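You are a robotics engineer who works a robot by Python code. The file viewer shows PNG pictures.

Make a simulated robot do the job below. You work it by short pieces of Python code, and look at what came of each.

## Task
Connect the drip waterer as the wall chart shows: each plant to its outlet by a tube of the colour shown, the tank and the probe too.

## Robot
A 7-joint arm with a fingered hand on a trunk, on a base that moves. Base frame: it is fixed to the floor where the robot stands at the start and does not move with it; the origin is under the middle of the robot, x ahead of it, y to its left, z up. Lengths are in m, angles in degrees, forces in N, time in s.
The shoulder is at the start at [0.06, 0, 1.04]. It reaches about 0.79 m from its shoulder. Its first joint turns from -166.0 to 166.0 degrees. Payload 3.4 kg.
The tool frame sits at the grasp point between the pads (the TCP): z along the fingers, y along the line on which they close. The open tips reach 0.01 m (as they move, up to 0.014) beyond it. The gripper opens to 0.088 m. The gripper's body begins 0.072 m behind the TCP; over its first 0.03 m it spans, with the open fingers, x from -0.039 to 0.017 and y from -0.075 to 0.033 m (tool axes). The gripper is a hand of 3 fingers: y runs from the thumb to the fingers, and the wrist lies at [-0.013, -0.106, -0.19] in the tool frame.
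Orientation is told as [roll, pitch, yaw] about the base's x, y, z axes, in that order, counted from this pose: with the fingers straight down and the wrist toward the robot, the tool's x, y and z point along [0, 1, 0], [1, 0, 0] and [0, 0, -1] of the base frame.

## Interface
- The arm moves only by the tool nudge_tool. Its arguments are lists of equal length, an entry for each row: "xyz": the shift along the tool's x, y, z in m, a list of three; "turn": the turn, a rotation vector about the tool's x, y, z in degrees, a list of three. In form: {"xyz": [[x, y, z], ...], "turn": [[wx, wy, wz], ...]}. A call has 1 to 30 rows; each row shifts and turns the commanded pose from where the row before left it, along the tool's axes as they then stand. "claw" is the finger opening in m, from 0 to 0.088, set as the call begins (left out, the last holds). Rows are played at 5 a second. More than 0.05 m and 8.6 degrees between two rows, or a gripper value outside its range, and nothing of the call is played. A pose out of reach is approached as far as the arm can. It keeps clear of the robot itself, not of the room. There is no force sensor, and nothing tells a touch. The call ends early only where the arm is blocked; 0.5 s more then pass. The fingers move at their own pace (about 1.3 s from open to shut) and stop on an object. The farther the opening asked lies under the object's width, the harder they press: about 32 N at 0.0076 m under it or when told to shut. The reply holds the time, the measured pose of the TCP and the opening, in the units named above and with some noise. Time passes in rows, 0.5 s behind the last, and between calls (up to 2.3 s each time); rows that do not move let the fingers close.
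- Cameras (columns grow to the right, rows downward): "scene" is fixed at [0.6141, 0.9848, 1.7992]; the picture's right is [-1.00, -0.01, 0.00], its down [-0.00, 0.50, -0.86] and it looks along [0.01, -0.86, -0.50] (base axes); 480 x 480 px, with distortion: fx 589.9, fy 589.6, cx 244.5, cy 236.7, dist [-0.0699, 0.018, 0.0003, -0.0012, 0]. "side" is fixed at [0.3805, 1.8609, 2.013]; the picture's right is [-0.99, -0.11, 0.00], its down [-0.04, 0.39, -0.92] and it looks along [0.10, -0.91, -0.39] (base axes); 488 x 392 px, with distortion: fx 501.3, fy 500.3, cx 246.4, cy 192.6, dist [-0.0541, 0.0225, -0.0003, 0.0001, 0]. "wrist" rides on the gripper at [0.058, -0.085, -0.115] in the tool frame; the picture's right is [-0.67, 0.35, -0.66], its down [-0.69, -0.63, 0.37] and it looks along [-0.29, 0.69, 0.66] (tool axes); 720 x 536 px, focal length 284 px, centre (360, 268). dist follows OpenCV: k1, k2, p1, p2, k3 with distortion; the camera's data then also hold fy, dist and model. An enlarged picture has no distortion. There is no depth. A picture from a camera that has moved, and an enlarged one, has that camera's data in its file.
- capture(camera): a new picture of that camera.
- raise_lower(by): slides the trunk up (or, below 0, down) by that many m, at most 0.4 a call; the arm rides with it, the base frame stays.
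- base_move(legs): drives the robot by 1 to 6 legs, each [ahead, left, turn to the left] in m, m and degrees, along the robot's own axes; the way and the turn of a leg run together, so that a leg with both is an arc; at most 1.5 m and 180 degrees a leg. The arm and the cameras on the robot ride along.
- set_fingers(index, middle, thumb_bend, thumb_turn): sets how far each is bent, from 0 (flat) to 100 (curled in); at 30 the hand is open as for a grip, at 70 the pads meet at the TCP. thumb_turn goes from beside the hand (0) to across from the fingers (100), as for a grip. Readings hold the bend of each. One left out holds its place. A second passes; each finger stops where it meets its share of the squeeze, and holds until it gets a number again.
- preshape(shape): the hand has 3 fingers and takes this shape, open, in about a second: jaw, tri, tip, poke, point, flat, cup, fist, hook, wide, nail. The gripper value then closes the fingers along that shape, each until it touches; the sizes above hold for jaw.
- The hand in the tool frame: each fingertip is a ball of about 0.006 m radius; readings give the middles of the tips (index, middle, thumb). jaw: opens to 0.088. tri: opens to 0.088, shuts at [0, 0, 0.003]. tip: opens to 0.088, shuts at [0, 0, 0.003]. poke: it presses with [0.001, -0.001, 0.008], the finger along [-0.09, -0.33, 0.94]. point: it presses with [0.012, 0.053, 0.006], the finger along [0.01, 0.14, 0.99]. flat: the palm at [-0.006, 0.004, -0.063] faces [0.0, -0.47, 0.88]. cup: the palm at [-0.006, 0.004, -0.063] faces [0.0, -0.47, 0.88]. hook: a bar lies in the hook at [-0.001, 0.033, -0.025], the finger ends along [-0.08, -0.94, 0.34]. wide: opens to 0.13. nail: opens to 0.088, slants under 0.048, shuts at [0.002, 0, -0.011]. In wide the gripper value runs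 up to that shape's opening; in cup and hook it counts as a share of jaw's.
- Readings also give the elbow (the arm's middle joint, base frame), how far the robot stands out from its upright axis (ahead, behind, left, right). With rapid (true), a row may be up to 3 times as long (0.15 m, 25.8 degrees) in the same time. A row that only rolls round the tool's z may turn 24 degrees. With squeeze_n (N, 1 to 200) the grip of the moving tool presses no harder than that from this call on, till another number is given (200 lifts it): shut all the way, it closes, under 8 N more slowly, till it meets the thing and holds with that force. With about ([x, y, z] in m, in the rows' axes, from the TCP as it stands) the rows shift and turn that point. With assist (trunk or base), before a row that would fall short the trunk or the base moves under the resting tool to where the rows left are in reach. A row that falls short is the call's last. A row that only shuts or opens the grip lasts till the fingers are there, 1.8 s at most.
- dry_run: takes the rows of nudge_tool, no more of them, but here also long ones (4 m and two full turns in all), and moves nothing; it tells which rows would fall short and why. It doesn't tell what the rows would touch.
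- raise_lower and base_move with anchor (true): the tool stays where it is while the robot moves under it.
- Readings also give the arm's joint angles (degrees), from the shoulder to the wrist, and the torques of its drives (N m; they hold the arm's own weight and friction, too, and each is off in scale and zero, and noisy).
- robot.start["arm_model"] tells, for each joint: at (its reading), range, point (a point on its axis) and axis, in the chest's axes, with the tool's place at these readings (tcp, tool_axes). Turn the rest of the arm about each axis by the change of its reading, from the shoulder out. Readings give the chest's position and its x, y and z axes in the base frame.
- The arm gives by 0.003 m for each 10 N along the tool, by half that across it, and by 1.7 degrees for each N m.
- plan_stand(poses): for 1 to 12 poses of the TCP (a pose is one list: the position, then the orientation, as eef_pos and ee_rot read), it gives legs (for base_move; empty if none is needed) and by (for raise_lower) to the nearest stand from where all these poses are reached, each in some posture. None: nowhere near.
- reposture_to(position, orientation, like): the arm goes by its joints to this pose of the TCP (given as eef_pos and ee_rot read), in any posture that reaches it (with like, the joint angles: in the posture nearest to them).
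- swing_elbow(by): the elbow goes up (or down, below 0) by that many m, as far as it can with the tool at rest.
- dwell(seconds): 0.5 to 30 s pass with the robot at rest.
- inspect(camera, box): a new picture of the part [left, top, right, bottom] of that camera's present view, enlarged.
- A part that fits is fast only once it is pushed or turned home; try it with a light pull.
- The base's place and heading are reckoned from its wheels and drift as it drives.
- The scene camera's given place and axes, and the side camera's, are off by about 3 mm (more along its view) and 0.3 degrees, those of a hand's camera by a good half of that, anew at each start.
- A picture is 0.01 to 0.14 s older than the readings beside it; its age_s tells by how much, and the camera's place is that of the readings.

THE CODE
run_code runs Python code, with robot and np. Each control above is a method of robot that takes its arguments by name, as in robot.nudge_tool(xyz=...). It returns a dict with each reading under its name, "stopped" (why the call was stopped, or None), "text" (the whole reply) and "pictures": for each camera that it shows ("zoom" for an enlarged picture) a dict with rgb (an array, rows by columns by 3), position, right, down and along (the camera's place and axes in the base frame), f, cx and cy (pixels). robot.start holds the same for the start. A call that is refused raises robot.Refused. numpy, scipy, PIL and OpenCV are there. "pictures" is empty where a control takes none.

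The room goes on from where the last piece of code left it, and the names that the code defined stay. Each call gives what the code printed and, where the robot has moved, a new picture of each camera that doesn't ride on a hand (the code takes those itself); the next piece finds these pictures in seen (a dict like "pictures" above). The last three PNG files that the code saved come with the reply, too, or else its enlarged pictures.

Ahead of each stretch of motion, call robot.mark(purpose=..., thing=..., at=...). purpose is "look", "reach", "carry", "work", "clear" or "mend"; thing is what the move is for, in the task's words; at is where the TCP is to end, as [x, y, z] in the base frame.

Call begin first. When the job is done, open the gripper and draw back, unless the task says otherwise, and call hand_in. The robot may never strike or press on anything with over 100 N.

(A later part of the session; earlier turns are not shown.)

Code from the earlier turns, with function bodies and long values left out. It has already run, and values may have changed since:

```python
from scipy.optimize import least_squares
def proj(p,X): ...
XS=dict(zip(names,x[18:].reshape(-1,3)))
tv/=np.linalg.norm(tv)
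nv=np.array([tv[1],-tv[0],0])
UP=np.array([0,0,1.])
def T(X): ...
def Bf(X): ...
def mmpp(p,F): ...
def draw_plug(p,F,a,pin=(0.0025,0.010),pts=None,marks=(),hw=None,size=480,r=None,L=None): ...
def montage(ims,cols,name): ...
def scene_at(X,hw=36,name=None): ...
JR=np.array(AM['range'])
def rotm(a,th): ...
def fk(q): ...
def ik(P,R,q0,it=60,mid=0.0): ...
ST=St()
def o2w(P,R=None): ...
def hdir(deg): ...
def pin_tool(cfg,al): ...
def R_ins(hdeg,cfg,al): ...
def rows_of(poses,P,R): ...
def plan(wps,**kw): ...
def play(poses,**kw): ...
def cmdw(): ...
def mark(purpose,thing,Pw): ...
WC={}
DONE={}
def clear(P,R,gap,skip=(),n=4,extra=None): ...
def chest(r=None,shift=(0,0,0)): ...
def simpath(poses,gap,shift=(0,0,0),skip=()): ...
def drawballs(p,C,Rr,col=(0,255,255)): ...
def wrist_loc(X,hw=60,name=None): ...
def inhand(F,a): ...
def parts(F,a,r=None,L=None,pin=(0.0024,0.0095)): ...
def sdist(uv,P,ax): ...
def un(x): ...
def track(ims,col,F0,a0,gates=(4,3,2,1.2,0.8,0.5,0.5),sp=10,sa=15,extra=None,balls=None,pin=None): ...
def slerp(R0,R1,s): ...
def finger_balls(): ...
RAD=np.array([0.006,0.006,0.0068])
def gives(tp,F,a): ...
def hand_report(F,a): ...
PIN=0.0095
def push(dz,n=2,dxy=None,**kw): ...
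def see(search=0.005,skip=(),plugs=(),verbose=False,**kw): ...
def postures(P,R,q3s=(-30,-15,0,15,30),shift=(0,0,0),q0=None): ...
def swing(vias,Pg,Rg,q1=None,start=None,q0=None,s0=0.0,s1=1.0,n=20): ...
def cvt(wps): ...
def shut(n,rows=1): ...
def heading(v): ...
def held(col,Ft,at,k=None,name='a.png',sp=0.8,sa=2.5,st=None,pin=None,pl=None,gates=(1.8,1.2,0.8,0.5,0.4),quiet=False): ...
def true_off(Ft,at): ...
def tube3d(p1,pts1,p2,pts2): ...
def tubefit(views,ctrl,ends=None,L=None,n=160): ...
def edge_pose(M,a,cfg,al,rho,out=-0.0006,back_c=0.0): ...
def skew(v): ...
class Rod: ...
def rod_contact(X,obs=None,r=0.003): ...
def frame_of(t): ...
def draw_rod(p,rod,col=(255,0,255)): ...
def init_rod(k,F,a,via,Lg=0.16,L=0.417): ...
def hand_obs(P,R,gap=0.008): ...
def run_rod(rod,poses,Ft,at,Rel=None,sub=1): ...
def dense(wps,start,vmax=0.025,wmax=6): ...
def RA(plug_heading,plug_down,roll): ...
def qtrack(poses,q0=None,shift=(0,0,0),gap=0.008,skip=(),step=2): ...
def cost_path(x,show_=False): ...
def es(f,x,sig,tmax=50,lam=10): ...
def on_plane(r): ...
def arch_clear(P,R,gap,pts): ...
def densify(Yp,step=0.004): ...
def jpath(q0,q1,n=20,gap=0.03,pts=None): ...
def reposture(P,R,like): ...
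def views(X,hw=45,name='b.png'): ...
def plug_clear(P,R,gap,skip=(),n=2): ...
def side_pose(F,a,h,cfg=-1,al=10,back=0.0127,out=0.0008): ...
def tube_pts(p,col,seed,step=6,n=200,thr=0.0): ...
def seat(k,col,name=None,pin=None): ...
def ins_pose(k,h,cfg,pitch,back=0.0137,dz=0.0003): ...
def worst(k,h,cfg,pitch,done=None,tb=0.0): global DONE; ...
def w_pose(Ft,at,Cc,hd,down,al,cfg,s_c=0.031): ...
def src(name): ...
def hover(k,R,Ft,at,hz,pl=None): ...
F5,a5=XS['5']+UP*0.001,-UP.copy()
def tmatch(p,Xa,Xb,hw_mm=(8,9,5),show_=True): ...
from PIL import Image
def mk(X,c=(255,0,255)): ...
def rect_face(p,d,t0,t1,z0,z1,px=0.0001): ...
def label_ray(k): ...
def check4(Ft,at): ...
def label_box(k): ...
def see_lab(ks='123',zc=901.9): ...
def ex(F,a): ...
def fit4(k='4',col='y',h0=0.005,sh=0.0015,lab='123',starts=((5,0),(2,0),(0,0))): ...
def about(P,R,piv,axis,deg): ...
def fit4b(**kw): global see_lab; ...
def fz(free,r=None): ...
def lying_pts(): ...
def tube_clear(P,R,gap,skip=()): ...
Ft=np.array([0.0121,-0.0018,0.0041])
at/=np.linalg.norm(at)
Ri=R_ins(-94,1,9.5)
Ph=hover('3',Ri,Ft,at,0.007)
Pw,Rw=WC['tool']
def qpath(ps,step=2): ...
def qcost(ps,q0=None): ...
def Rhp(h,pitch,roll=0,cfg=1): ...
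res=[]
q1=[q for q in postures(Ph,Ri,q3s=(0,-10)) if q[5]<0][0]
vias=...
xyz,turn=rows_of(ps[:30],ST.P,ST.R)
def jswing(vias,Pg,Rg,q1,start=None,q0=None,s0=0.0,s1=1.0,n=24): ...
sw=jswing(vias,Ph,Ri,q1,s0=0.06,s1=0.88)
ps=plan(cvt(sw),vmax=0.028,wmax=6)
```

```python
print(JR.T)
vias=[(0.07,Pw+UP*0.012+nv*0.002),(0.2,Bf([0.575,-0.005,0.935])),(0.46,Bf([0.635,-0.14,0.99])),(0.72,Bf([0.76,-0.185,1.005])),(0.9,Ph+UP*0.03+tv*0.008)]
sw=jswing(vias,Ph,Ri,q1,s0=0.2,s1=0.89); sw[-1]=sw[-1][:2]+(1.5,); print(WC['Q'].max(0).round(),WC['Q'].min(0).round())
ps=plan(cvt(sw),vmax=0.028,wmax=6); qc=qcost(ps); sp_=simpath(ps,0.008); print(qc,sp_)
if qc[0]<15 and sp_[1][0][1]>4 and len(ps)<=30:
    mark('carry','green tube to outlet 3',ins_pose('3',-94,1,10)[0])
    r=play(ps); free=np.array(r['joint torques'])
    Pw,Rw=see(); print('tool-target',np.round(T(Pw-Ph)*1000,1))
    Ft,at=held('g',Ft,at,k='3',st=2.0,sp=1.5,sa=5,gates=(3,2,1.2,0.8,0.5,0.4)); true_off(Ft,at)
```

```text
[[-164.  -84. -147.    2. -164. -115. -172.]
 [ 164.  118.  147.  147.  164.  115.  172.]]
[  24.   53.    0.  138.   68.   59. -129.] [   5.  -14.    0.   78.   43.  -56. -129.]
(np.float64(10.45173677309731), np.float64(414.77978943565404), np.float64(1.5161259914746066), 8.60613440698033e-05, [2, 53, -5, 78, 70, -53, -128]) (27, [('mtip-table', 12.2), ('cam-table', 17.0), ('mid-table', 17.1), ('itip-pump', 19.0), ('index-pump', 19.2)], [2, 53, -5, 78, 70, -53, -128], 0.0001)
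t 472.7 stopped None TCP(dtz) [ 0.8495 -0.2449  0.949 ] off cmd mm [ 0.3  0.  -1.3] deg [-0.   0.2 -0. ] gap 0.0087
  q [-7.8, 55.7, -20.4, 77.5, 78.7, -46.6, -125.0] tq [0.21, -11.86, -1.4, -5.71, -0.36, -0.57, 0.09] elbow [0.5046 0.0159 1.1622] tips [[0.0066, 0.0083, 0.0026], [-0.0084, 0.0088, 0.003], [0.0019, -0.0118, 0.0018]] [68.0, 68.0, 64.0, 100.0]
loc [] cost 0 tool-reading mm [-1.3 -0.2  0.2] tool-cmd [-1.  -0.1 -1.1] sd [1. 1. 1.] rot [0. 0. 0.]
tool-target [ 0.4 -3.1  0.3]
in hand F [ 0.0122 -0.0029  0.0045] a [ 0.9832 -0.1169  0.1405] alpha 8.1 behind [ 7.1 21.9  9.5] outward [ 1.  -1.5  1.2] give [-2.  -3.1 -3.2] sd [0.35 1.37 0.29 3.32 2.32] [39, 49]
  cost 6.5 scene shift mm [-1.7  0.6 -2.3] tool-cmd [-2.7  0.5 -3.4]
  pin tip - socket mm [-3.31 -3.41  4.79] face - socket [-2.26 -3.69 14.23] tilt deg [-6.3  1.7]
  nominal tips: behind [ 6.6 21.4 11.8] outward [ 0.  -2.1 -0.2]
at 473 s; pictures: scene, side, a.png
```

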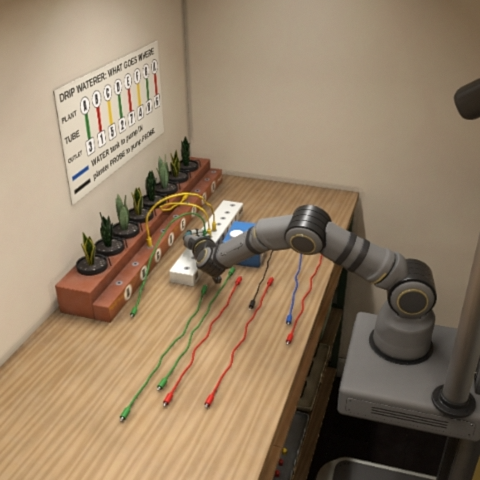

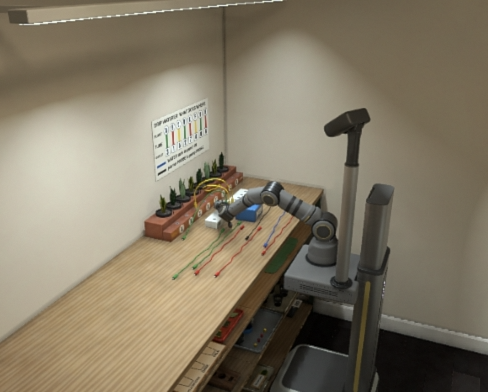

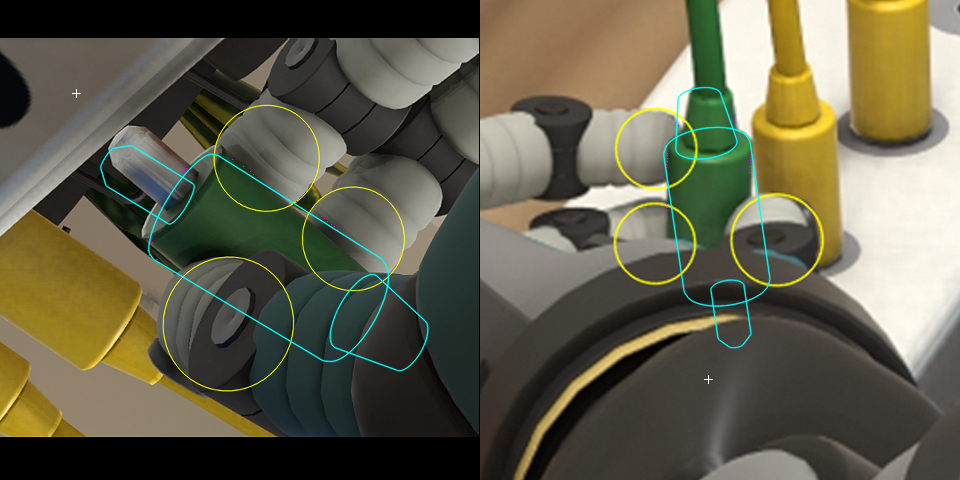

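```python
print(src('edges')); print(src('outline') ); print(src('draw_plug'))
Pw,Rw=see(); wz=wrist_loc(Pw+Rw@np.array([0.006,-0.002,0.004]),45)
im=(np.clip(wz['rgb']/255.,0,1)**0.6*255).astype(np.uint8); Image.fromarray(im).resize((1440,1072),Image.LANCZOS).save('a.png')
```

```text
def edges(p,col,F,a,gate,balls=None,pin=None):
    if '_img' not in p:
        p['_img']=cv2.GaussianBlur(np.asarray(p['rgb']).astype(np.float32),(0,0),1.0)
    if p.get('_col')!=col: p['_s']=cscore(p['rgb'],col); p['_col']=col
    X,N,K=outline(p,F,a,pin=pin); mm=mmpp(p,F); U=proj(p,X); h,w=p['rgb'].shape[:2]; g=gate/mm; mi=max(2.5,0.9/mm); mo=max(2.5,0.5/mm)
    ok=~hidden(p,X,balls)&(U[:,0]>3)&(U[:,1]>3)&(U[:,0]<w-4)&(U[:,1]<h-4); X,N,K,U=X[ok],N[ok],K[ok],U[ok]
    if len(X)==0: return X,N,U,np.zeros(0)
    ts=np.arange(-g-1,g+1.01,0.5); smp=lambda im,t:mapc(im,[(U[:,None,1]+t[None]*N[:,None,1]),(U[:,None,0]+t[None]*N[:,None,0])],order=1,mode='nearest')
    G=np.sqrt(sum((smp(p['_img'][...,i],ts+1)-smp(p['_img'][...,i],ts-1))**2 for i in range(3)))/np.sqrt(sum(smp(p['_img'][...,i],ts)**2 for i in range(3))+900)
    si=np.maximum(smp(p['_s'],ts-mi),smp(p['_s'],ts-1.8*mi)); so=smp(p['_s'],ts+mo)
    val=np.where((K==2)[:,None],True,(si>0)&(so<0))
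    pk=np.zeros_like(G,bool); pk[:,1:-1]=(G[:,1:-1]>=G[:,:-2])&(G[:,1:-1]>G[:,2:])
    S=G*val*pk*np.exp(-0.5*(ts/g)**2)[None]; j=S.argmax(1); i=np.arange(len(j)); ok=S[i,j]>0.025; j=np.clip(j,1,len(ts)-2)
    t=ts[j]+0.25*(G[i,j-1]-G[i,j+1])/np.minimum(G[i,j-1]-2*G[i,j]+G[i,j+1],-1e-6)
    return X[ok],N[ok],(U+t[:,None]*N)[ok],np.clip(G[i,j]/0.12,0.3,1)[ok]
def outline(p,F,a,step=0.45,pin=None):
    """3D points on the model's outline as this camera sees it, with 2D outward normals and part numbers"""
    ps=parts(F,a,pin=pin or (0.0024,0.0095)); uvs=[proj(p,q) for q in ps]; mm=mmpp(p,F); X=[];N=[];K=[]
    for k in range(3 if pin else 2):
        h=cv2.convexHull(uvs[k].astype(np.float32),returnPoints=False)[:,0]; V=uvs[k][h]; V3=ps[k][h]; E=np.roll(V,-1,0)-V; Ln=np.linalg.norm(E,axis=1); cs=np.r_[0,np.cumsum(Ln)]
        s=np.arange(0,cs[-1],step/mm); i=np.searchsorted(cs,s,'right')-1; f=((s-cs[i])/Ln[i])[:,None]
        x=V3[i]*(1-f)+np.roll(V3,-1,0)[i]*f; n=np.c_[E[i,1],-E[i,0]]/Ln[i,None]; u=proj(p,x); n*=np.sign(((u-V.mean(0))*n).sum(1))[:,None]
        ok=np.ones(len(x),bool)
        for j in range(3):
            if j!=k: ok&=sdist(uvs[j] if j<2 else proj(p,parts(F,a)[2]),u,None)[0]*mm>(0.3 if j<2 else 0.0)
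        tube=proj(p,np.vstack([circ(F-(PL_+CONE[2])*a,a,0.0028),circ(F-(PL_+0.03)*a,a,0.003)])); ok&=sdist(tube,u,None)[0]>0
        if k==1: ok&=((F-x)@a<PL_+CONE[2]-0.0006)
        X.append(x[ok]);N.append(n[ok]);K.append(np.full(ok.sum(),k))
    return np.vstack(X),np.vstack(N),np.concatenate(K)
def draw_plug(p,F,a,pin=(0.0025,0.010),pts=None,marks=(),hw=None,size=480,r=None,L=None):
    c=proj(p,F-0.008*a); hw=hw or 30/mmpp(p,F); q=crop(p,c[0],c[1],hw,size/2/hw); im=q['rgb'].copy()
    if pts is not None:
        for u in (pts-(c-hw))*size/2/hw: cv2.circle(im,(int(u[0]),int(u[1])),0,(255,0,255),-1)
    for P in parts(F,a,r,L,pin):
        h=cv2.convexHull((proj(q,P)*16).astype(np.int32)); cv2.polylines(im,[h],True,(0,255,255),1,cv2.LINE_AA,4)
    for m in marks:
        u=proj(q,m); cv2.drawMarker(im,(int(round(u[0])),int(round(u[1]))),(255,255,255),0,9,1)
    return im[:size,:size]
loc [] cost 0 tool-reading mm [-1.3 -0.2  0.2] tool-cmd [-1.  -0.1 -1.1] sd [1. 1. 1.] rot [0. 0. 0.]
at 473 s; pictures: a.png
```

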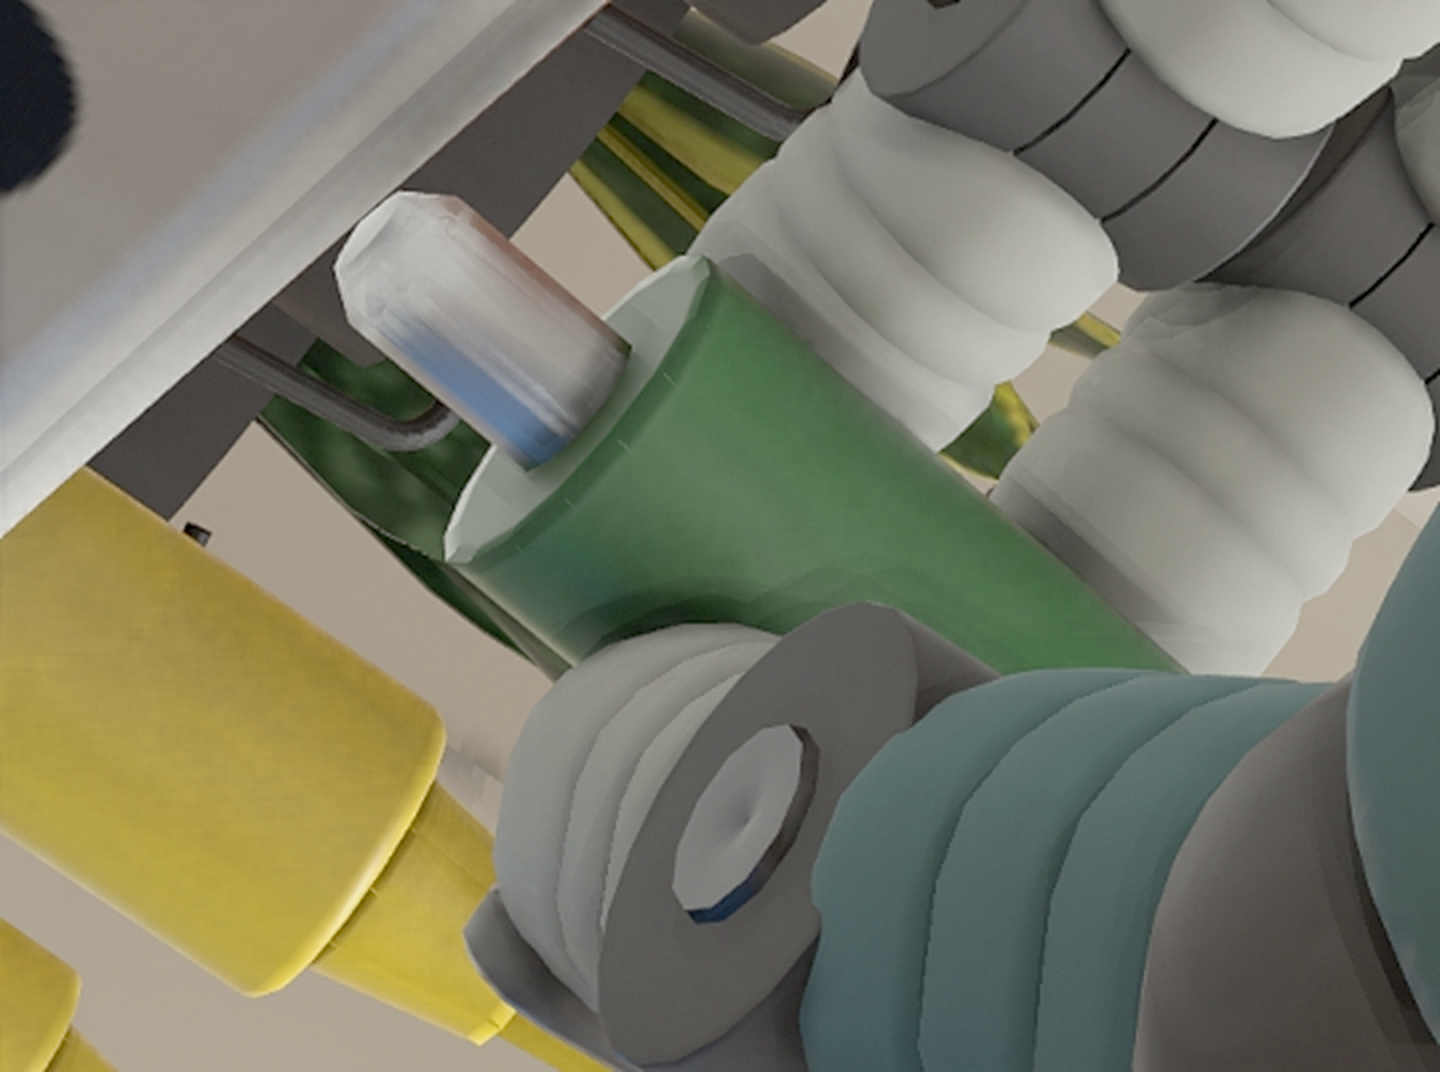

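```python
print(src('gives')); print(src('cscore'))
def gam(im,g=0.65): return (np.clip(np.asarray(im)/255.,0,1)**g*255).astype(np.uint8)
def held2(col,cfg,Ft=None,at=None,pin=(0.0025,PIN),wz=None,k=None,name='a.png',pts=None,show_=True):
    """plug in the hand from the hand camera, with the pads as constraints. pts: picked outline points [(u,v,part)] in the 720-px enlargement"""
    Pw,Rw=WC['tool']; tips=np.array(ST.last['fingertips']); C,Rr=finger_balls(); bl=(Pw+C@Rw.T,Rr)
    wz=wz or wrist_loc(Pw+Rw@np.array([cfg*0.005-0.002,-0.001,0.004]),50); WC['wz']=wz
    def ex(F,a):
        g=gives(tips,*inhand(F,a))*1000; o=[(g[0]-g[1])/0.7,((g[0]+g[1])/2-g[2]-1.1)/0.7]
        if pts is not None:
            ps_=parts(F,a,pin=pin)
            for u,v,kk in pts: o.append(float(sdist(proj(wz,ps_[kk]),np.array([[u,v]],float),None)[0][0])*mmpp(wz,F)/0.05)
        return np.array(o)
    starts=[(Ft,at)] if Ft is not None else []; x0=Ft[0] if Ft is not None else cfg*0.0135-0.002; y0=(tips[0,1]+tips[1,1])/4+tips[2,1]/2
    if pts is None or not starts: starts+=[(np.array([x0+dx,y0,zc+0.0135*np.sin(np.radians(al))]),pin_tool(cfg,al)) for al in(0,6,12) for zc in(0.0022,0.0042) for dx in(0,)]
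    best=None
    for F_,a_ in starts:
        try: F,a,u=track([wz],col,Pw+Rw@F_,Rw@a_,gates=(2,1.2,0.8,0.5,0.35),sp=3,sa=10,extra=ex,balls=bl,pin=pin)
        except Exception as e: continue
        s=WC['ne'][0]-1.5*WC['so'].cost
        if best is None or s>best[0]: best=(s,F,a,u,WC['ne'],WC['sd'],WC['so'].cost)
    s,F,a,u,WC['ne'],WC['sd'],cost=best; Ft,at=inhand(F,a); hand_report(Ft,at)
    e=np.cross(at,[0,1,0.]); e/=np.linalg.norm(e); e*=np.sign(e[2]); o=(Ft-tips)@e*1000; print('  cost',round(cost,1),'MEAN OFFSET',round((o[0]+o[1])/4+o[2]/2,2))
    if k: print('  pin tip - socket mm',np.round(T(F+pin[1]*a-XS[k])*1000,2),'face - socket',np.round(T(F-XS[k])*1000,2),'tilt deg',np.round(np.degrees(T(a)[:2]),1))
    if show_:
        tp=Pw+tips@Rw.T; ims=[]; sz=scene_at(F-0.008*a,12)
        for p,uu in((wz,u[0]),(sz,None)):
            q=dict(p); q['rgb']=gam(drawballs(p,tp,RAD,(255,255,0))); ims.append(draw_plug(q,F,a,pts=uu,hw=(23 if uu is not None else 28)/mmpp(p,F),marks=[XS[k]] if k else (),pin=pin,size=640))
        montage(ims,2,name)
    return Ft,at
Ft,at=held2('g',1,np.array([0.0121,-0.0018,0.0041]),pin_tool(1,4),k='3')
```

```text
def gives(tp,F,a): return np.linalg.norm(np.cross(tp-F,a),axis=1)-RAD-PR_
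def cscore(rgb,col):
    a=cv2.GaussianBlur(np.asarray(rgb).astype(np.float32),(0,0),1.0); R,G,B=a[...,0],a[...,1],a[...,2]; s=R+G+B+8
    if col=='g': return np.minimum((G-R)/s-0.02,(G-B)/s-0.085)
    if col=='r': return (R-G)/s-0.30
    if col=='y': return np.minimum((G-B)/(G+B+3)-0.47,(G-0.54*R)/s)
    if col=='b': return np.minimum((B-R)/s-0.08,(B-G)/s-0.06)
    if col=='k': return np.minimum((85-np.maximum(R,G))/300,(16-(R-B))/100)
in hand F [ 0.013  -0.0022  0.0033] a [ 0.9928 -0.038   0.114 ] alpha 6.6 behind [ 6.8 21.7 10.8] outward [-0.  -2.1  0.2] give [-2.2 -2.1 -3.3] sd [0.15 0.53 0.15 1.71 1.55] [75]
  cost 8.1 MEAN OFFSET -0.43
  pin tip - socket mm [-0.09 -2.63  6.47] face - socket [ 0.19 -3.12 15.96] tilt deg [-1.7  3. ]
at 473 s; pictures: a.png
```

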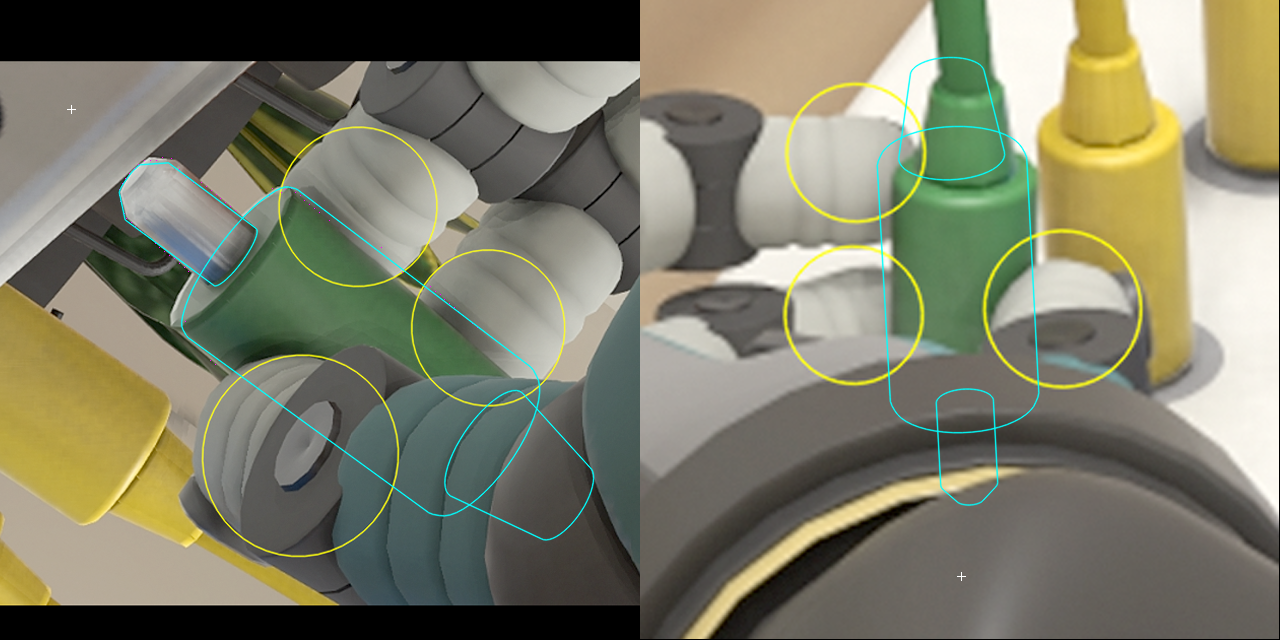

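```python
pts=[(740,290,0),(850,385,0),(950,465,0),(1060,560,0),(1180,665,0),(470,585,0),(520,632,0),(555,665,0),(447,530,0),(470,475,0),(620,305,0),(680,260,0),(500,230,2),(590,312,2),(370,340,2),(450,407,2),(360,225,2)]
Ft,at=held2('g',1,Ft,pin_tool(1,3),k='3',wz=wz,pts=[(u/2-0.25,v/2-0.25,k) for u,v,k in pts])
L=[label_box(k) for k in ('1','2','3')]; print([l[0] for l in L]); Image.fromarray(np.hstack([l[1][:300,:280] for l in L])).save('b.png')
Pw,Rw=WC['tool']; F4=XS['4']+UP*0.0; C,Rr=finger_balls(); bl=(Pw+C@Rw.T,Rr); a4=Bf([np.tan(np.radians(-1.4)),0,-1]); a4/=np.linalg.norm(a4)
for Fk,ak in((F4,a4),(F5,a5)):
    wz4=wrist_loc(Fk+UP*0.016,60); Fw,aw,uw=track([wz4],'y',Fk,ak,gates=(3,2,1.2,0.8,0.5),sp=3,sa=2,balls=bl); v=Fk-wz4['position']; v[2]=0; v/=np.linalg.norm(v); dM=(Fw-0.02*aw)-(Fk-0.02*ak)
    print('seated plug seen off by: across',round(dM@np.cross(UP,v)*1000,2),'along',round(dM@v*1000,2),'up',round(dM[2]*1000,2),WC['ne'],np.round(T(np.cross(UP,v)),2))
```

```text
in hand F [ 0.0136 -0.0034  0.002 ] a [ 0.9991 -0.0427 -0.0024] alpha -0.1 behind [ 7.5 22.5 11.3] outward [-0.6 -0.9  0.2] give [-1.1 -1.2 -4.4] sd [0.09 0.32 0.06 0.43 0.39] [84]
  cost 68.3 MEAN OFFSET -0.27
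  pin tip - socket mm [-1.14 -0.08  6.23] face - socket [-0.89 -1.67 15.59] tilt deg [-1.5  9.6]
[array([ -0.45,   0.97, 913.8 , 892.6 ]), array([ -0.6 ,   1.83, 913.8 , 892.6 ]), array([ -0.1,   2.7, 913.8, 892.6])]
seated plug seen off by: across -0.56 along 3.5 up 1.91 [111] [0.91 0.41 0.  ]
seated plug seen off by: across -0.81 along 5.28 up 1.22 [122] [0.94 0.34 0.  ]
at 473 s; pictures: a.png, b.png
```

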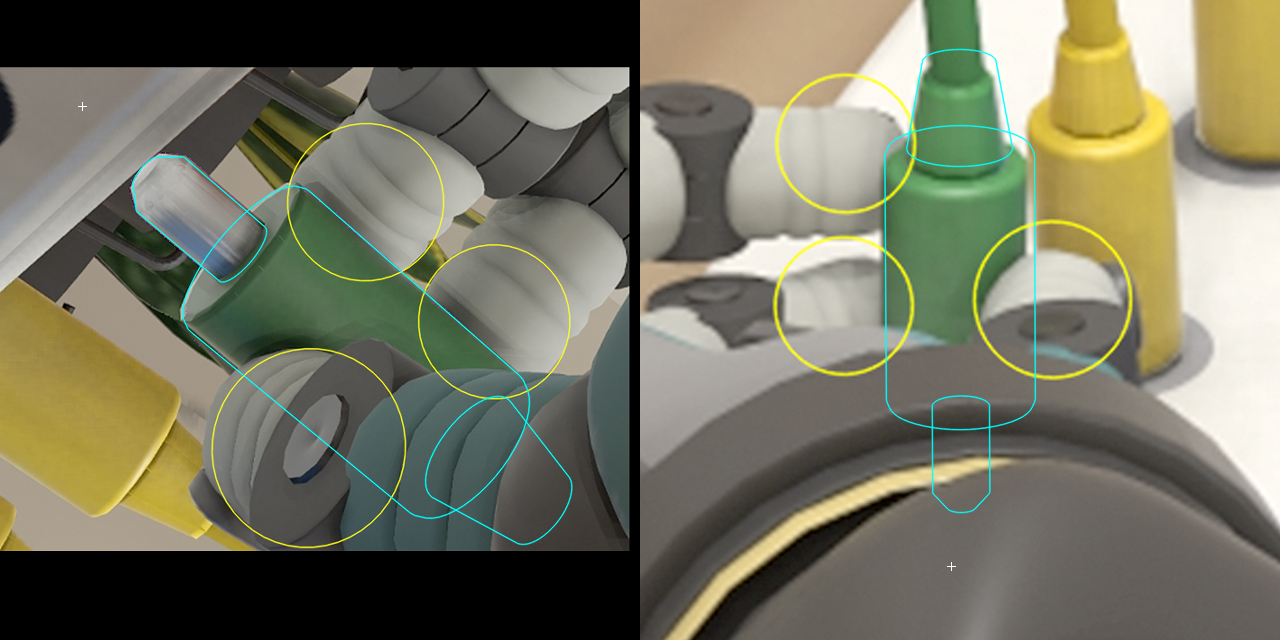

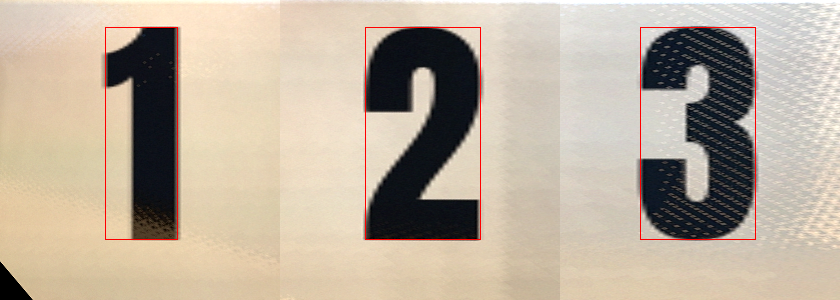

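```python
exec(src('held2').replace('-g[2]-1.1)','-g[2]-2.8)'))
Ft=np.array([0.0134,-0.0029,0.0025]); at=np.array([0.999,-0.025,0.025]); at/=np.linalg.norm(at)
Pc,Rc=cmdw(); tip=Pc+Rc@(Ft+PIN*at); ax=np.cross(UP,hdir(-94))
P2,R2=about(Pc,Rc,tip,ax,-1.4); print('pitch',np.degrees(np.arcsin(-R2[2,2])))
P2=P2+Bf([0.0004,0.0001,-0.0035]); P3=P2+Bf([0,0.0002,-0.0052])
e=Bf([-0.0008,0.0005,-0.0026]); print(clear(P3+e,R2,0.008,n=4),plug_clear(P3+e,R2,0.008,skip=('g3a',)),tube_clear(P3+e,R2,0.008,skip=('g3a','g3b')))
mark('work','green tube into outlet 3',P3)
r=play(plan([(P2,R2,2.5),(P3,R2,3)])); print(fz(free))
def seated_ref(keys):
    Pw,Rw=WC['tool']; C,Rr=finger_balls(); bl=(Pw+C@Rw.T,Rr); out=[]
    for k in keys:
        Fk,ak=SEATED[k]; wz4=wrist_loc(Fk+UP*0.016,60); Fw,aw,uw=track([wz4],DONE[k],Fk,ak,gates=(3,2,1.2,0.8,0.5),sp=3,sa=2,balls=bl); v=Fk-wz4['position']; v[2]=0; v/=np.linalg.norm(v); dM=(Fw-0.02*aw)-(Fk-0.02*ak)
        print(' seated',k,'seen off: across',round(dM@np.cross(UP,v)*1000,2),'up',round(dM[2]*1000,2),WC['ne']); out.append((np.cross(UP,v),dM@np.cross(UP,v),dM[2]))
    return out
SEATED={'4':(F4,a4),'5':(F5,a5)}
def loc3():
    Pw,Rw=see(); L=[label_box(k)[0] for k in '123']; print(L); s,c=np.polyfit([l[1] for l in L],[l[0] for l in L],1); o=seated_ref('4')[0]; n=T(o[0]); et=-c/1000
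    e=Bf([(-o[1]-n[1]*et)/n[0],et,(-o[2]+0.0003+(901.9-np.mean([(l[2]+l[3])/2 for l in L[:2]]))/1000)/2]); print('shift',np.round(T(e)*1000,2)); WC['tool']=(Pw+e,Rw); WC['pose']=(WC['pose'][0]+e,WC['pose'][1]); print(' tool-cmd',np.round(T(Pw+e-cmdw()[0])*1000,1),clear(Pw+e,Rw,0.008,n=2))
loc3(); Ft2,at2=held2('g',1,Ft,at,k='3')
```

```text
pitch 7.9921819059816945
[('cam-table', 2.5), ('index-pump', 7.7), ('itip-pump', 7.8), ('thumb-pump', 10.8)] [('cam-g1b', 15.3), ('cam-r1b', 36.6)] ('g2b', 'cam', np.float64(8.3))
t 474.5 stopped None TCP(dtz) [ 0.8491 -0.2437  0.9411] off cmd mm [-0.5  0.3 -0.5] deg [-0.1  0.  -0.1] gap 0.009
  q [-8.2, 57.6, -20.7, 76.8, 77.9, -47.9, -123.9] tq [0.61, -10.93, -1.35, -5.88, -0.16, -0.61, 0.09] elbow [0.5081 0.0173 1.1552] tips [[0.0066, 0.0083, 0.0026], [-0.0084, 0.0088, 0.003], [0.0007, -0.0116, 0.002]] [68.0, 68.0, 64.0, 100.0]
[1.  0.2 0.6]
loc [] cost 0 tool-reading mm [-0.9  0.1  0.9] tool-cmd [-1.5  0.4  0.4] sd [1. 1. 1.] rot [0. 0. 0.]
[array([ -0.95,   0.97, 914.  , 892.5 ]), array([ -1.45,   1.83, 914.  , 892.6 ]), array([ -1.35,   2.7 , 914.1 , 892.7 ])]
 seated 4 seen off: across -0.96 up 2.56 [72]
shift [ 0.68  0.83 -1.82]
 tool-cmd [-0.8  1.2 -1.4] [('cam-table', 3.3), ('itip-pump', 9.0)]
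in hand F [ 0.0115 -0.0032  0.004 ] a [ 0.971  -0.0696  0.2287] alpha 13.3 behind [ 5.9 20.4 10.4] outward [ 0.2 -3.6 -0.5] give [-1.4 -1.3 -4.2] sd [0.16 0.56 0.15 2.14 1.84] [59]
  cost 7.2 MEAN OFFSET -1.1
  pin tip - socket mm [-0.85 -2.92 -1.08] face - socket [-0.2  -2.09  8.36] tilt deg [-3.9 -5. ]
at 475 s; pictures: scene, side, a.png
```

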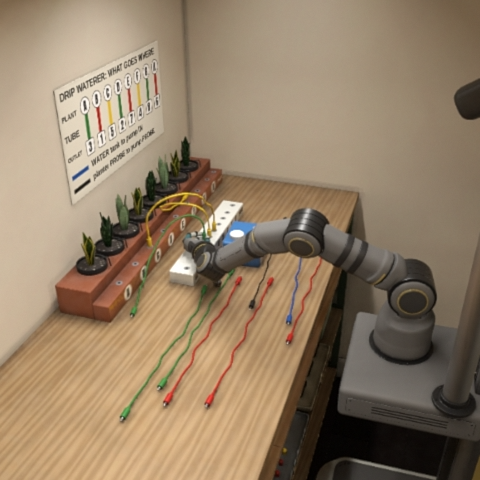

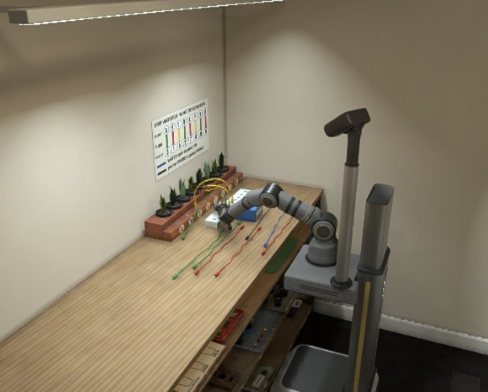

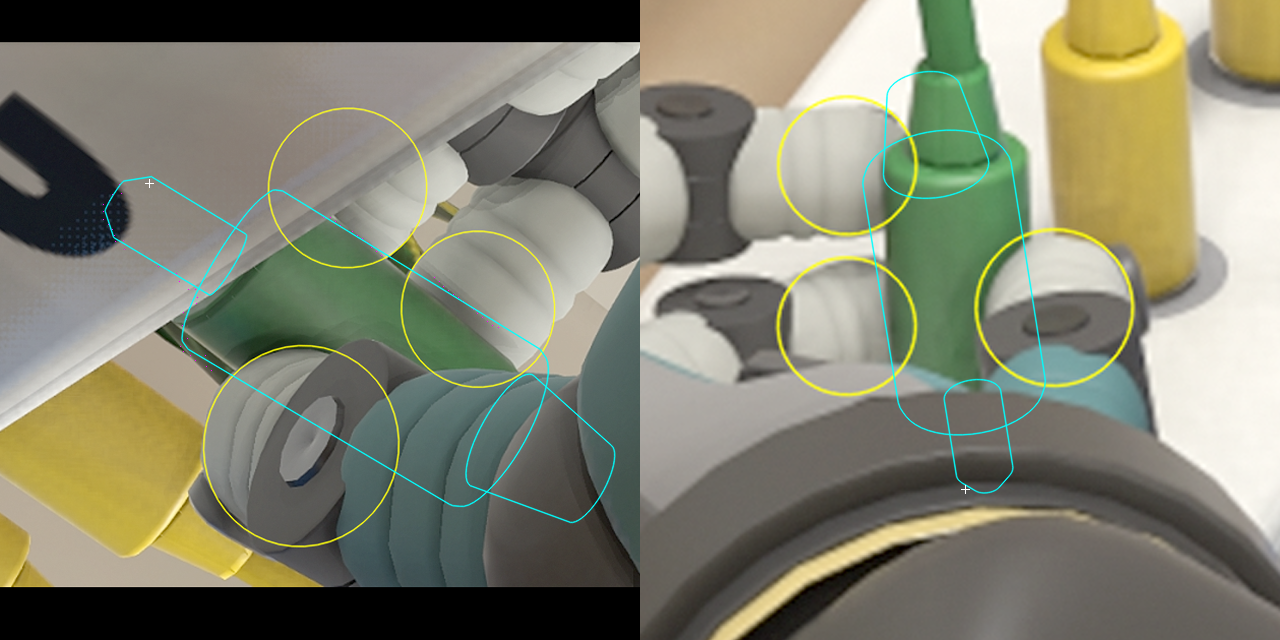

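```python
def overlay(Ft,at,k=None,pin=(0.0025,PIN),name='a.png',wz=None):
    Pw,Rw=WC['tool']; F,a=Pw+Rw@Ft,Rw@at; tp=Pw+np.array(ST.last['fingertips'])@Rw.T; ims=[]; wz=wz or wrist_loc(F-0.008*a,50); sz=scene_at(F-0.008*a,12)
    for p,hw in((wz,23),(sz,28)):
        q=dict(p); q['rgb']=gam(drawballs(p,tp,RAD,(255,255,0))); ims.append(draw_plug(q,F,a,hw=hw/mmpp(p,F),marks=[XS[k]] if k else (),pin=pin,size=640))
    montage(ims,2,name)
    if k: print('  pin tip - socket mm',np.round(T(F+pin[1]*a-XS[k])*1000,2),'face - socket',np.round(T(F-XS[k])*1000,2),'tilt deg',np.round(np.degrees(T(a)[:2]),1))
overlay(Ft,at,'3')
```

```text
pin tip - socket mm [ 0.15  0.73 -2.75] face - socket [ 0.25 -0.36  6.69] tilt deg [-0.6  6.6]
at 475 s; pictures: a.png
```

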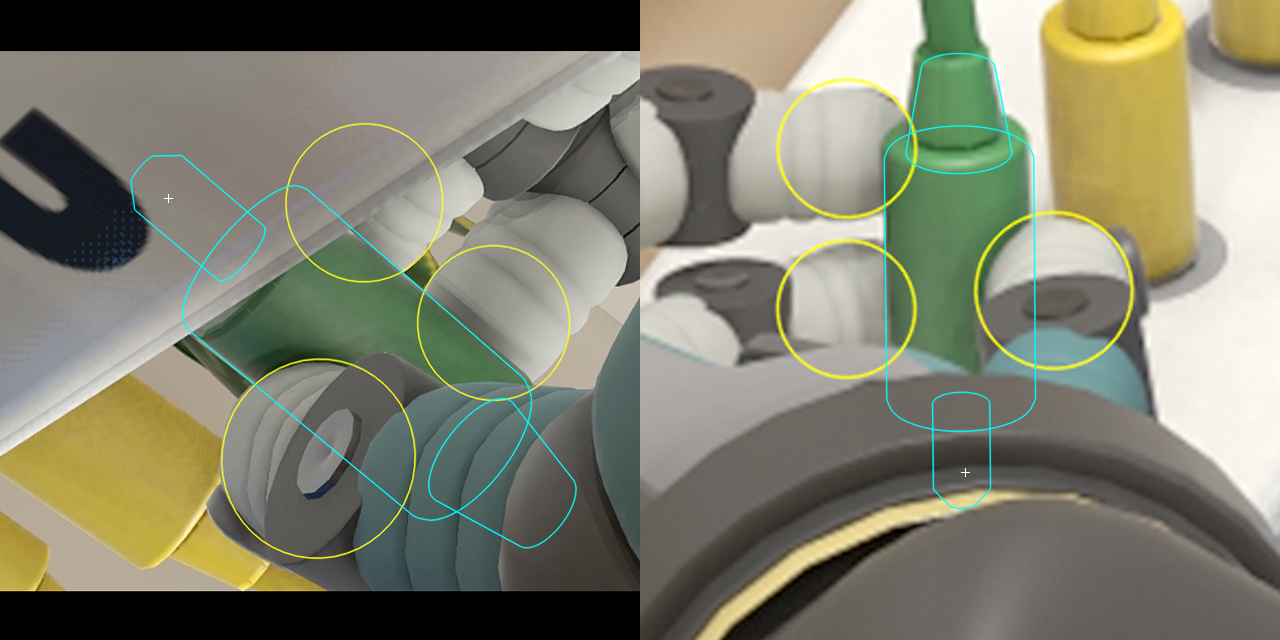

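```python
Pc,Rc=cmdw(); piv=Pc+Rc@(Ft-0.009*at)
P2,R2=about(Pc,Rc,piv,ax,0.6); P3,R3=about(Pc,Rc,piv,ax,3.3)
r=play(plan([(P2+Bf([0,0.0002,-0.0022]),R2,1.5),(P3+Bf([0,0.0018,-0.0033]),R3,3)])); print(fz(free))
loc3(); 
def local_fit(col,Ft,at,k,pin=(0.0025,PIN),h0=None,sh=0.002,gates=(1.0,0.7,0.5,0.35),sp=1.0,sa=4,use_scene=True,name='a.png'):
    """plug with its pin in socket k: local fit in both cameras"""
    Pw,Rw=WC['tool']; X=XS[k]; tips=np.array(ST.last['fingertips']); C,Rr=finger_balls(); bl=(Pw+C@Rw.T,Rr); F,a=Pw+Rw@Ft,Rw@at; wz=wrist_loc(F-0.008*a,50); sz=scene_at(F-0.012*a,10)
    def ex(F,a):
        g=gives(tips,*inhand(F,a))*1000; s=(X[2]-0.002-F[2])/a[2]; return np.r_[((F+s*a-X)[:2])/0.0007,(g[0]-g[1])/1.0,((g[0]+g[1])/2-g[2]-2.8)/1.0]
    F,a,u=track([wz,sz] if use_scene else [wz],col,F,a,gates=gates,sp=sp,sa=sa,extra=ex,balls=bl); Ft,at=inhand(F,a); hand_report(Ft,at)
    e=np.cross(at,[0,1,0.]); e/=np.linalg.norm(e); e*=np.sign(e[2]); o=(Ft-tips)@e*1000; print('  cost',round(WC['so'].cost,1),'MEAN OFFSET',round((o[0]+o[1])/4+o[2]/2,2))
    overlay(Ft,at,k,pin=pin,wz=wz,name=name); return Ft,at
piv_t=Ft-0.009*at; at_=pin_tool(1,6); at_[1]=-0.025; at_/=np.linalg.norm(at_)
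Ft2,at2=local_fit('g',piv_t+0.009*at_,at_,'3')
```

```text
t 475.9 stopped None TCP(dtz) [ 0.8518 -0.2436  0.9389] off cmd mm [ 2.2 -1.1  0.5] deg [-0.3  0.1 -0.1] gap 0.0091
  q [-7.3, 56.5, -19.7, 76.9, 79.3, -46.1, -124.4] tq [0.23, -10.42, -0.16, -4.03, 0.13, 0.22, 0.14] elbow [0.507  0.0134 1.163 ] tips [[0.0066, 0.0083, 0.0026], [-0.0084, 0.0088, 0.003], [0.0003, -0.0108, 0.0018]] [68.0, 67.0, 64.0, 100.0]
[-0.3 -0.   4.2]
loc [] cost 0 tool-reading mm [-1.6  0.2  1. ] tool-cmd [ 0.6 -0.9  1.5] sd [1. 1. 1.] rot [0. 0. 0.]
[array([  1.  ,   1.07, 914.2 , 893.4 ]), array([  1.75,   1.97, 914.  , 893.2 ]), array([  3.1 ,   2.89, 913.8 , 893.  ])]
 seated 4 seen off: across 0.44 up 2.39 [77]
shift [-0.63  0.33 -1.94]
 tool-cmd [-0.  -0.6 -0.4] [('itip-pump', 6.7), ('index-pump', 7.2)]
in hand F [ 0.0125 -0.0036  0.0033] a [ 0.9916 -0.0816  0.1009] alpha 5.8 behind [ 6.8 21.7 11.6] outward [ 0.1 -1.8  0.3] give [-1.1 -1.7 -5.1] sd [0.08 0.42 0.48 1.61 0.98] [34, 61]
  cost 8.4 MEAN OFFSET -0.27
  pin tip - socket mm [-0.4   0.07 -4.18] face - socket [ 0.25 -0.84  5.26] tilt deg [-4.   5.5]
at 476 s; pictures: scene, side, a.png
```

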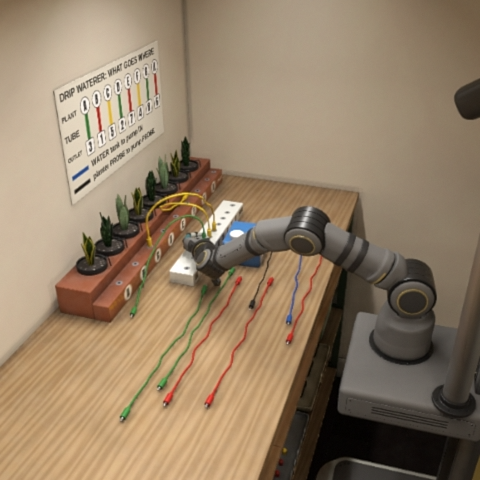

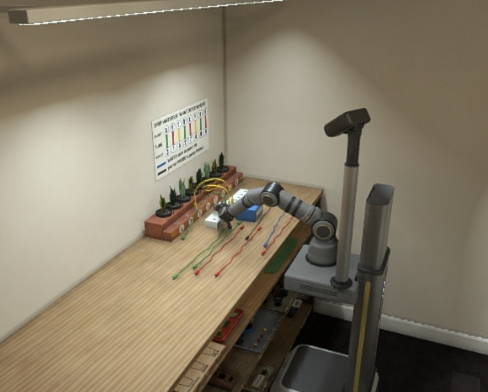

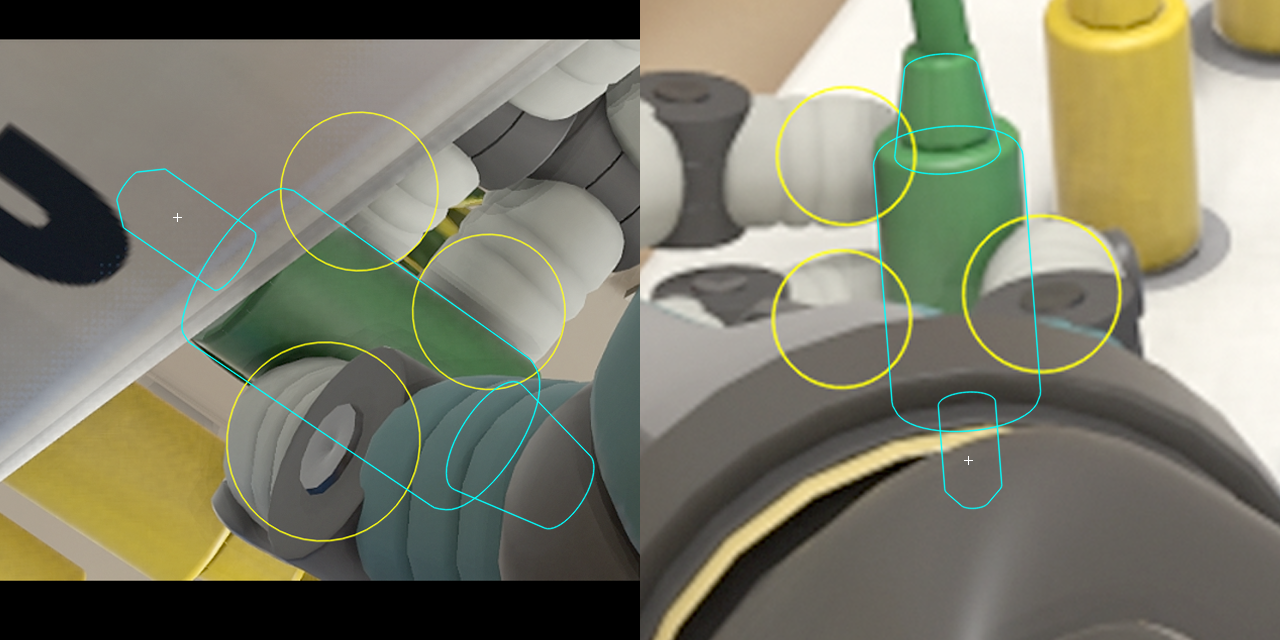

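```python
shut(25); r=push(0.009,n=4,dxy=Bf([-0.0012,0.0012,0])); print(fz(free))
loc3(); Ft2,at2=local_fit('g',Ft2-0.002*at2,at2,'3',gates=(2,1.2,0.7,0.5,0.35),sp=2)
print(tmatch(scene_at(XS['3']+UP*0.035,11),F4+UP*0.024,XS['3']+UP*0.024,hw_mm=(4.5,9,3.5))[:2])
```

```text
t 476.5 stopped None TCP(dtz) [ 0.8517 -0.2436  0.9385] off cmd mm [ 2.  -1.1  0.1] deg [-0.2  0.1 -0.1] gap 0.0076
  q [-7.3, 56.4, -19.7, 76.9, 79.4, -46.0, -124.5] tq [-0.14, -9.95, -0.81, -4.71, -0.05, -0.02, 0.22] elbow [0.5049 0.0136 1.1605] tips [[0.0051, 0.0065, 0.0029], [-0.0094, 0.0086, 0.0024], [0.0003, -0.0108, 0.0018]] [69.0, 68.0, 64.0, 100.0]
t 478.0 stopped None TCP(dtz) [ 0.8489 -0.2407  0.9342] off cmd mm [0.5 0.6 4.8] deg [-0.2 -0.1 -0.2] gap 0.0068
  q [-7.5, 57.0, -19.6, 77.1, 79.0, -46.4, -123.3] tq [-0.16, -5.58, 1.75, -0.25, 1.03, 1.86, 0.46] elbow [0.5074 0.0144 1.1582] tips [[0.0035, 0.0083, 0.0021], [-0.0094, 0.0086, 0.0024], [-0.0012, -0.0117, 0.0011]] [68.0, 69.0, 64.0, 100.0]
[-1.9  0.5 13.5]
loc [] cost 0 tool-reading mm [-1.4 -0.5  0.9] tool-cmd [-0.9  0.1  5.7] sd [1. 1. 1.] rot [0. 0. 0.]
[array([  0.4 ,   1.07, 914.  , 892.7 ]), array([  0.2 ,   1.93, 914.  , 892.8 ]), array([  0.55,   2.8 , 914.1 , 892.8 ])]
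 seated 4 seen off: across -0.37 up 2.74 [61]
shift [ 0.49 -0.21 -1.96]
 tool-cmd [-0.4 -0.1  3.8] [('itip-pump', 1.9), ('index-pump', 2.5)]
in hand F [ 0.0095 -0.0027  0.0037] a [ 0.987  -0.0062  0.1609] alpha 9.3 behind [ 6.2 18.9 10.9] outward [ 0.6 -1.8  0.8] give [-1.5 -1.2 -4.2] sd [0.09 0.49 0.42 1.87 1.24] [17, 75]
  cost 8.2 MEAN OFFSET 0.11
  pin tip - socket mm [-0.34  0.17 -6.24] face - socket [-0.41 -0.14  3.26] tilt deg [0.4 1.9]
(array([ 1.141 , -2.8526]), np.float32(0.83506906))
at 478 s; pictures: scene, side, a.png
```

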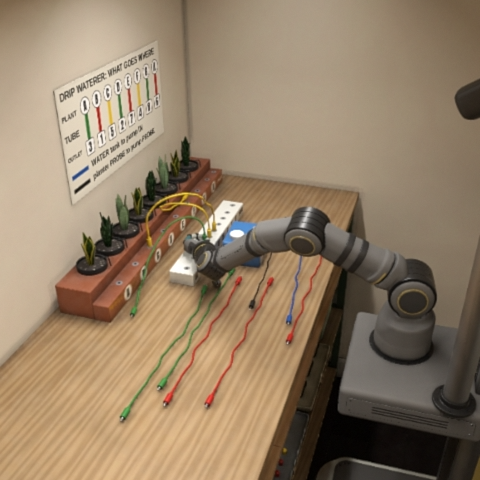

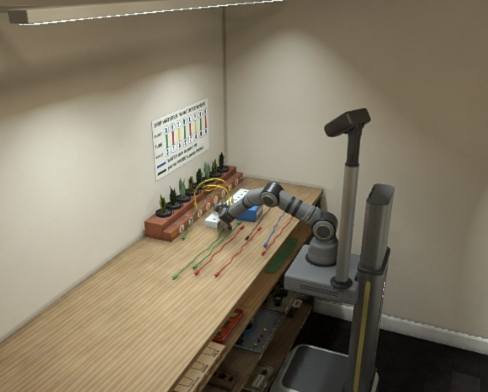

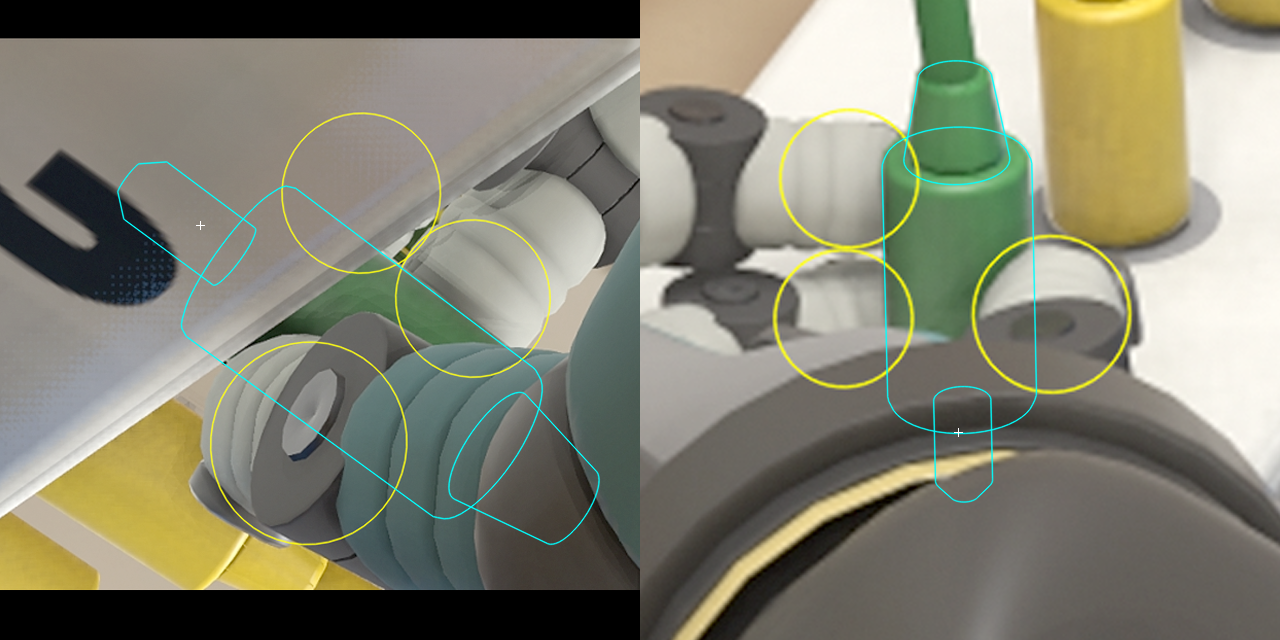

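```python
Pc,Rc=cmdw(); P2,R2=about(Pc,Rc,Pc+Rc@(Ft2-0.009*at2),ax,0.7)
r=play(plan([(P2+Bf([0.0002,0.0002,-0.0042]),R2,2.5)])); print(fz(free))
loc3(); Ft2,at2=local_fit('g',Ft2,at2,'3',gates=(2,1.2,0.7,0.5,0.35),sp=2)
```

```text
t 479.0 stopped None TCP(dtz) [ 0.8487 -0.2423  0.9283] off cmd mm [ 0.  -1.1  3.1] deg [-0.4 -0.  -0.2] gap 0.0068
  q [-7.3, 57.3, -19.4, 76.9, 79.2, -46.1, -123.2] tq [0.16, -5.74, 1.47, -0.64, 0.84, 1.9, 0.54] elbow [0.5089 0.0144 1.1565] tips [[0.0035, 0.0083, 0.0021], [-0.0094, 0.0086, 0.0024], [-0.0012, -0.0117, 0.0011]] [68.0, 69.0, 64.0, 100.0]
[-3.8  1.8 13.6]
loc [] cost 0 tool-reading mm [-0.7  0.3  1.6] tool-cmd [-0.6 -0.8  4.7] sd [1. 1. 1.] rot [0. 0. 0.]
[array([ -0.65,   1.06, 912.8 , 891.6 ]), array([ -0.7 ,   1.92, 912.9 , 891.7 ]), array([ -0.2,   2.8, 913. , 891.8])]
 seated 4 seen off: across -0.44 up 0.76 [51]
shift [ 0.03  1.02 -0.41]
 tool-cmd [-0.6  0.2  4.3] [('itip-pump', -1.8), ('index-pump', -1.1)]
in hand F [ 0.0094 -0.0026  0.0042] a [ 0.9771 -0.0075  0.2125] alpha 12.3 behind [ 6.3 18.8 10.9] outward [ 0.8 -2.3  0.7] give [-1.6 -1.2 -4.1] sd [0.1  0.46 0.4  1.91 1.3 ] [7, 67]
  cost 5.6 MEAN OFFSET -0.0
  pin tip - socket mm [-0.36 -0.2  -9.92] face - socket [-0.36 -0.08 -0.42] tilt deg [-0.  -0.7]
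at 479 s; pictures: scene, side, a.png
```

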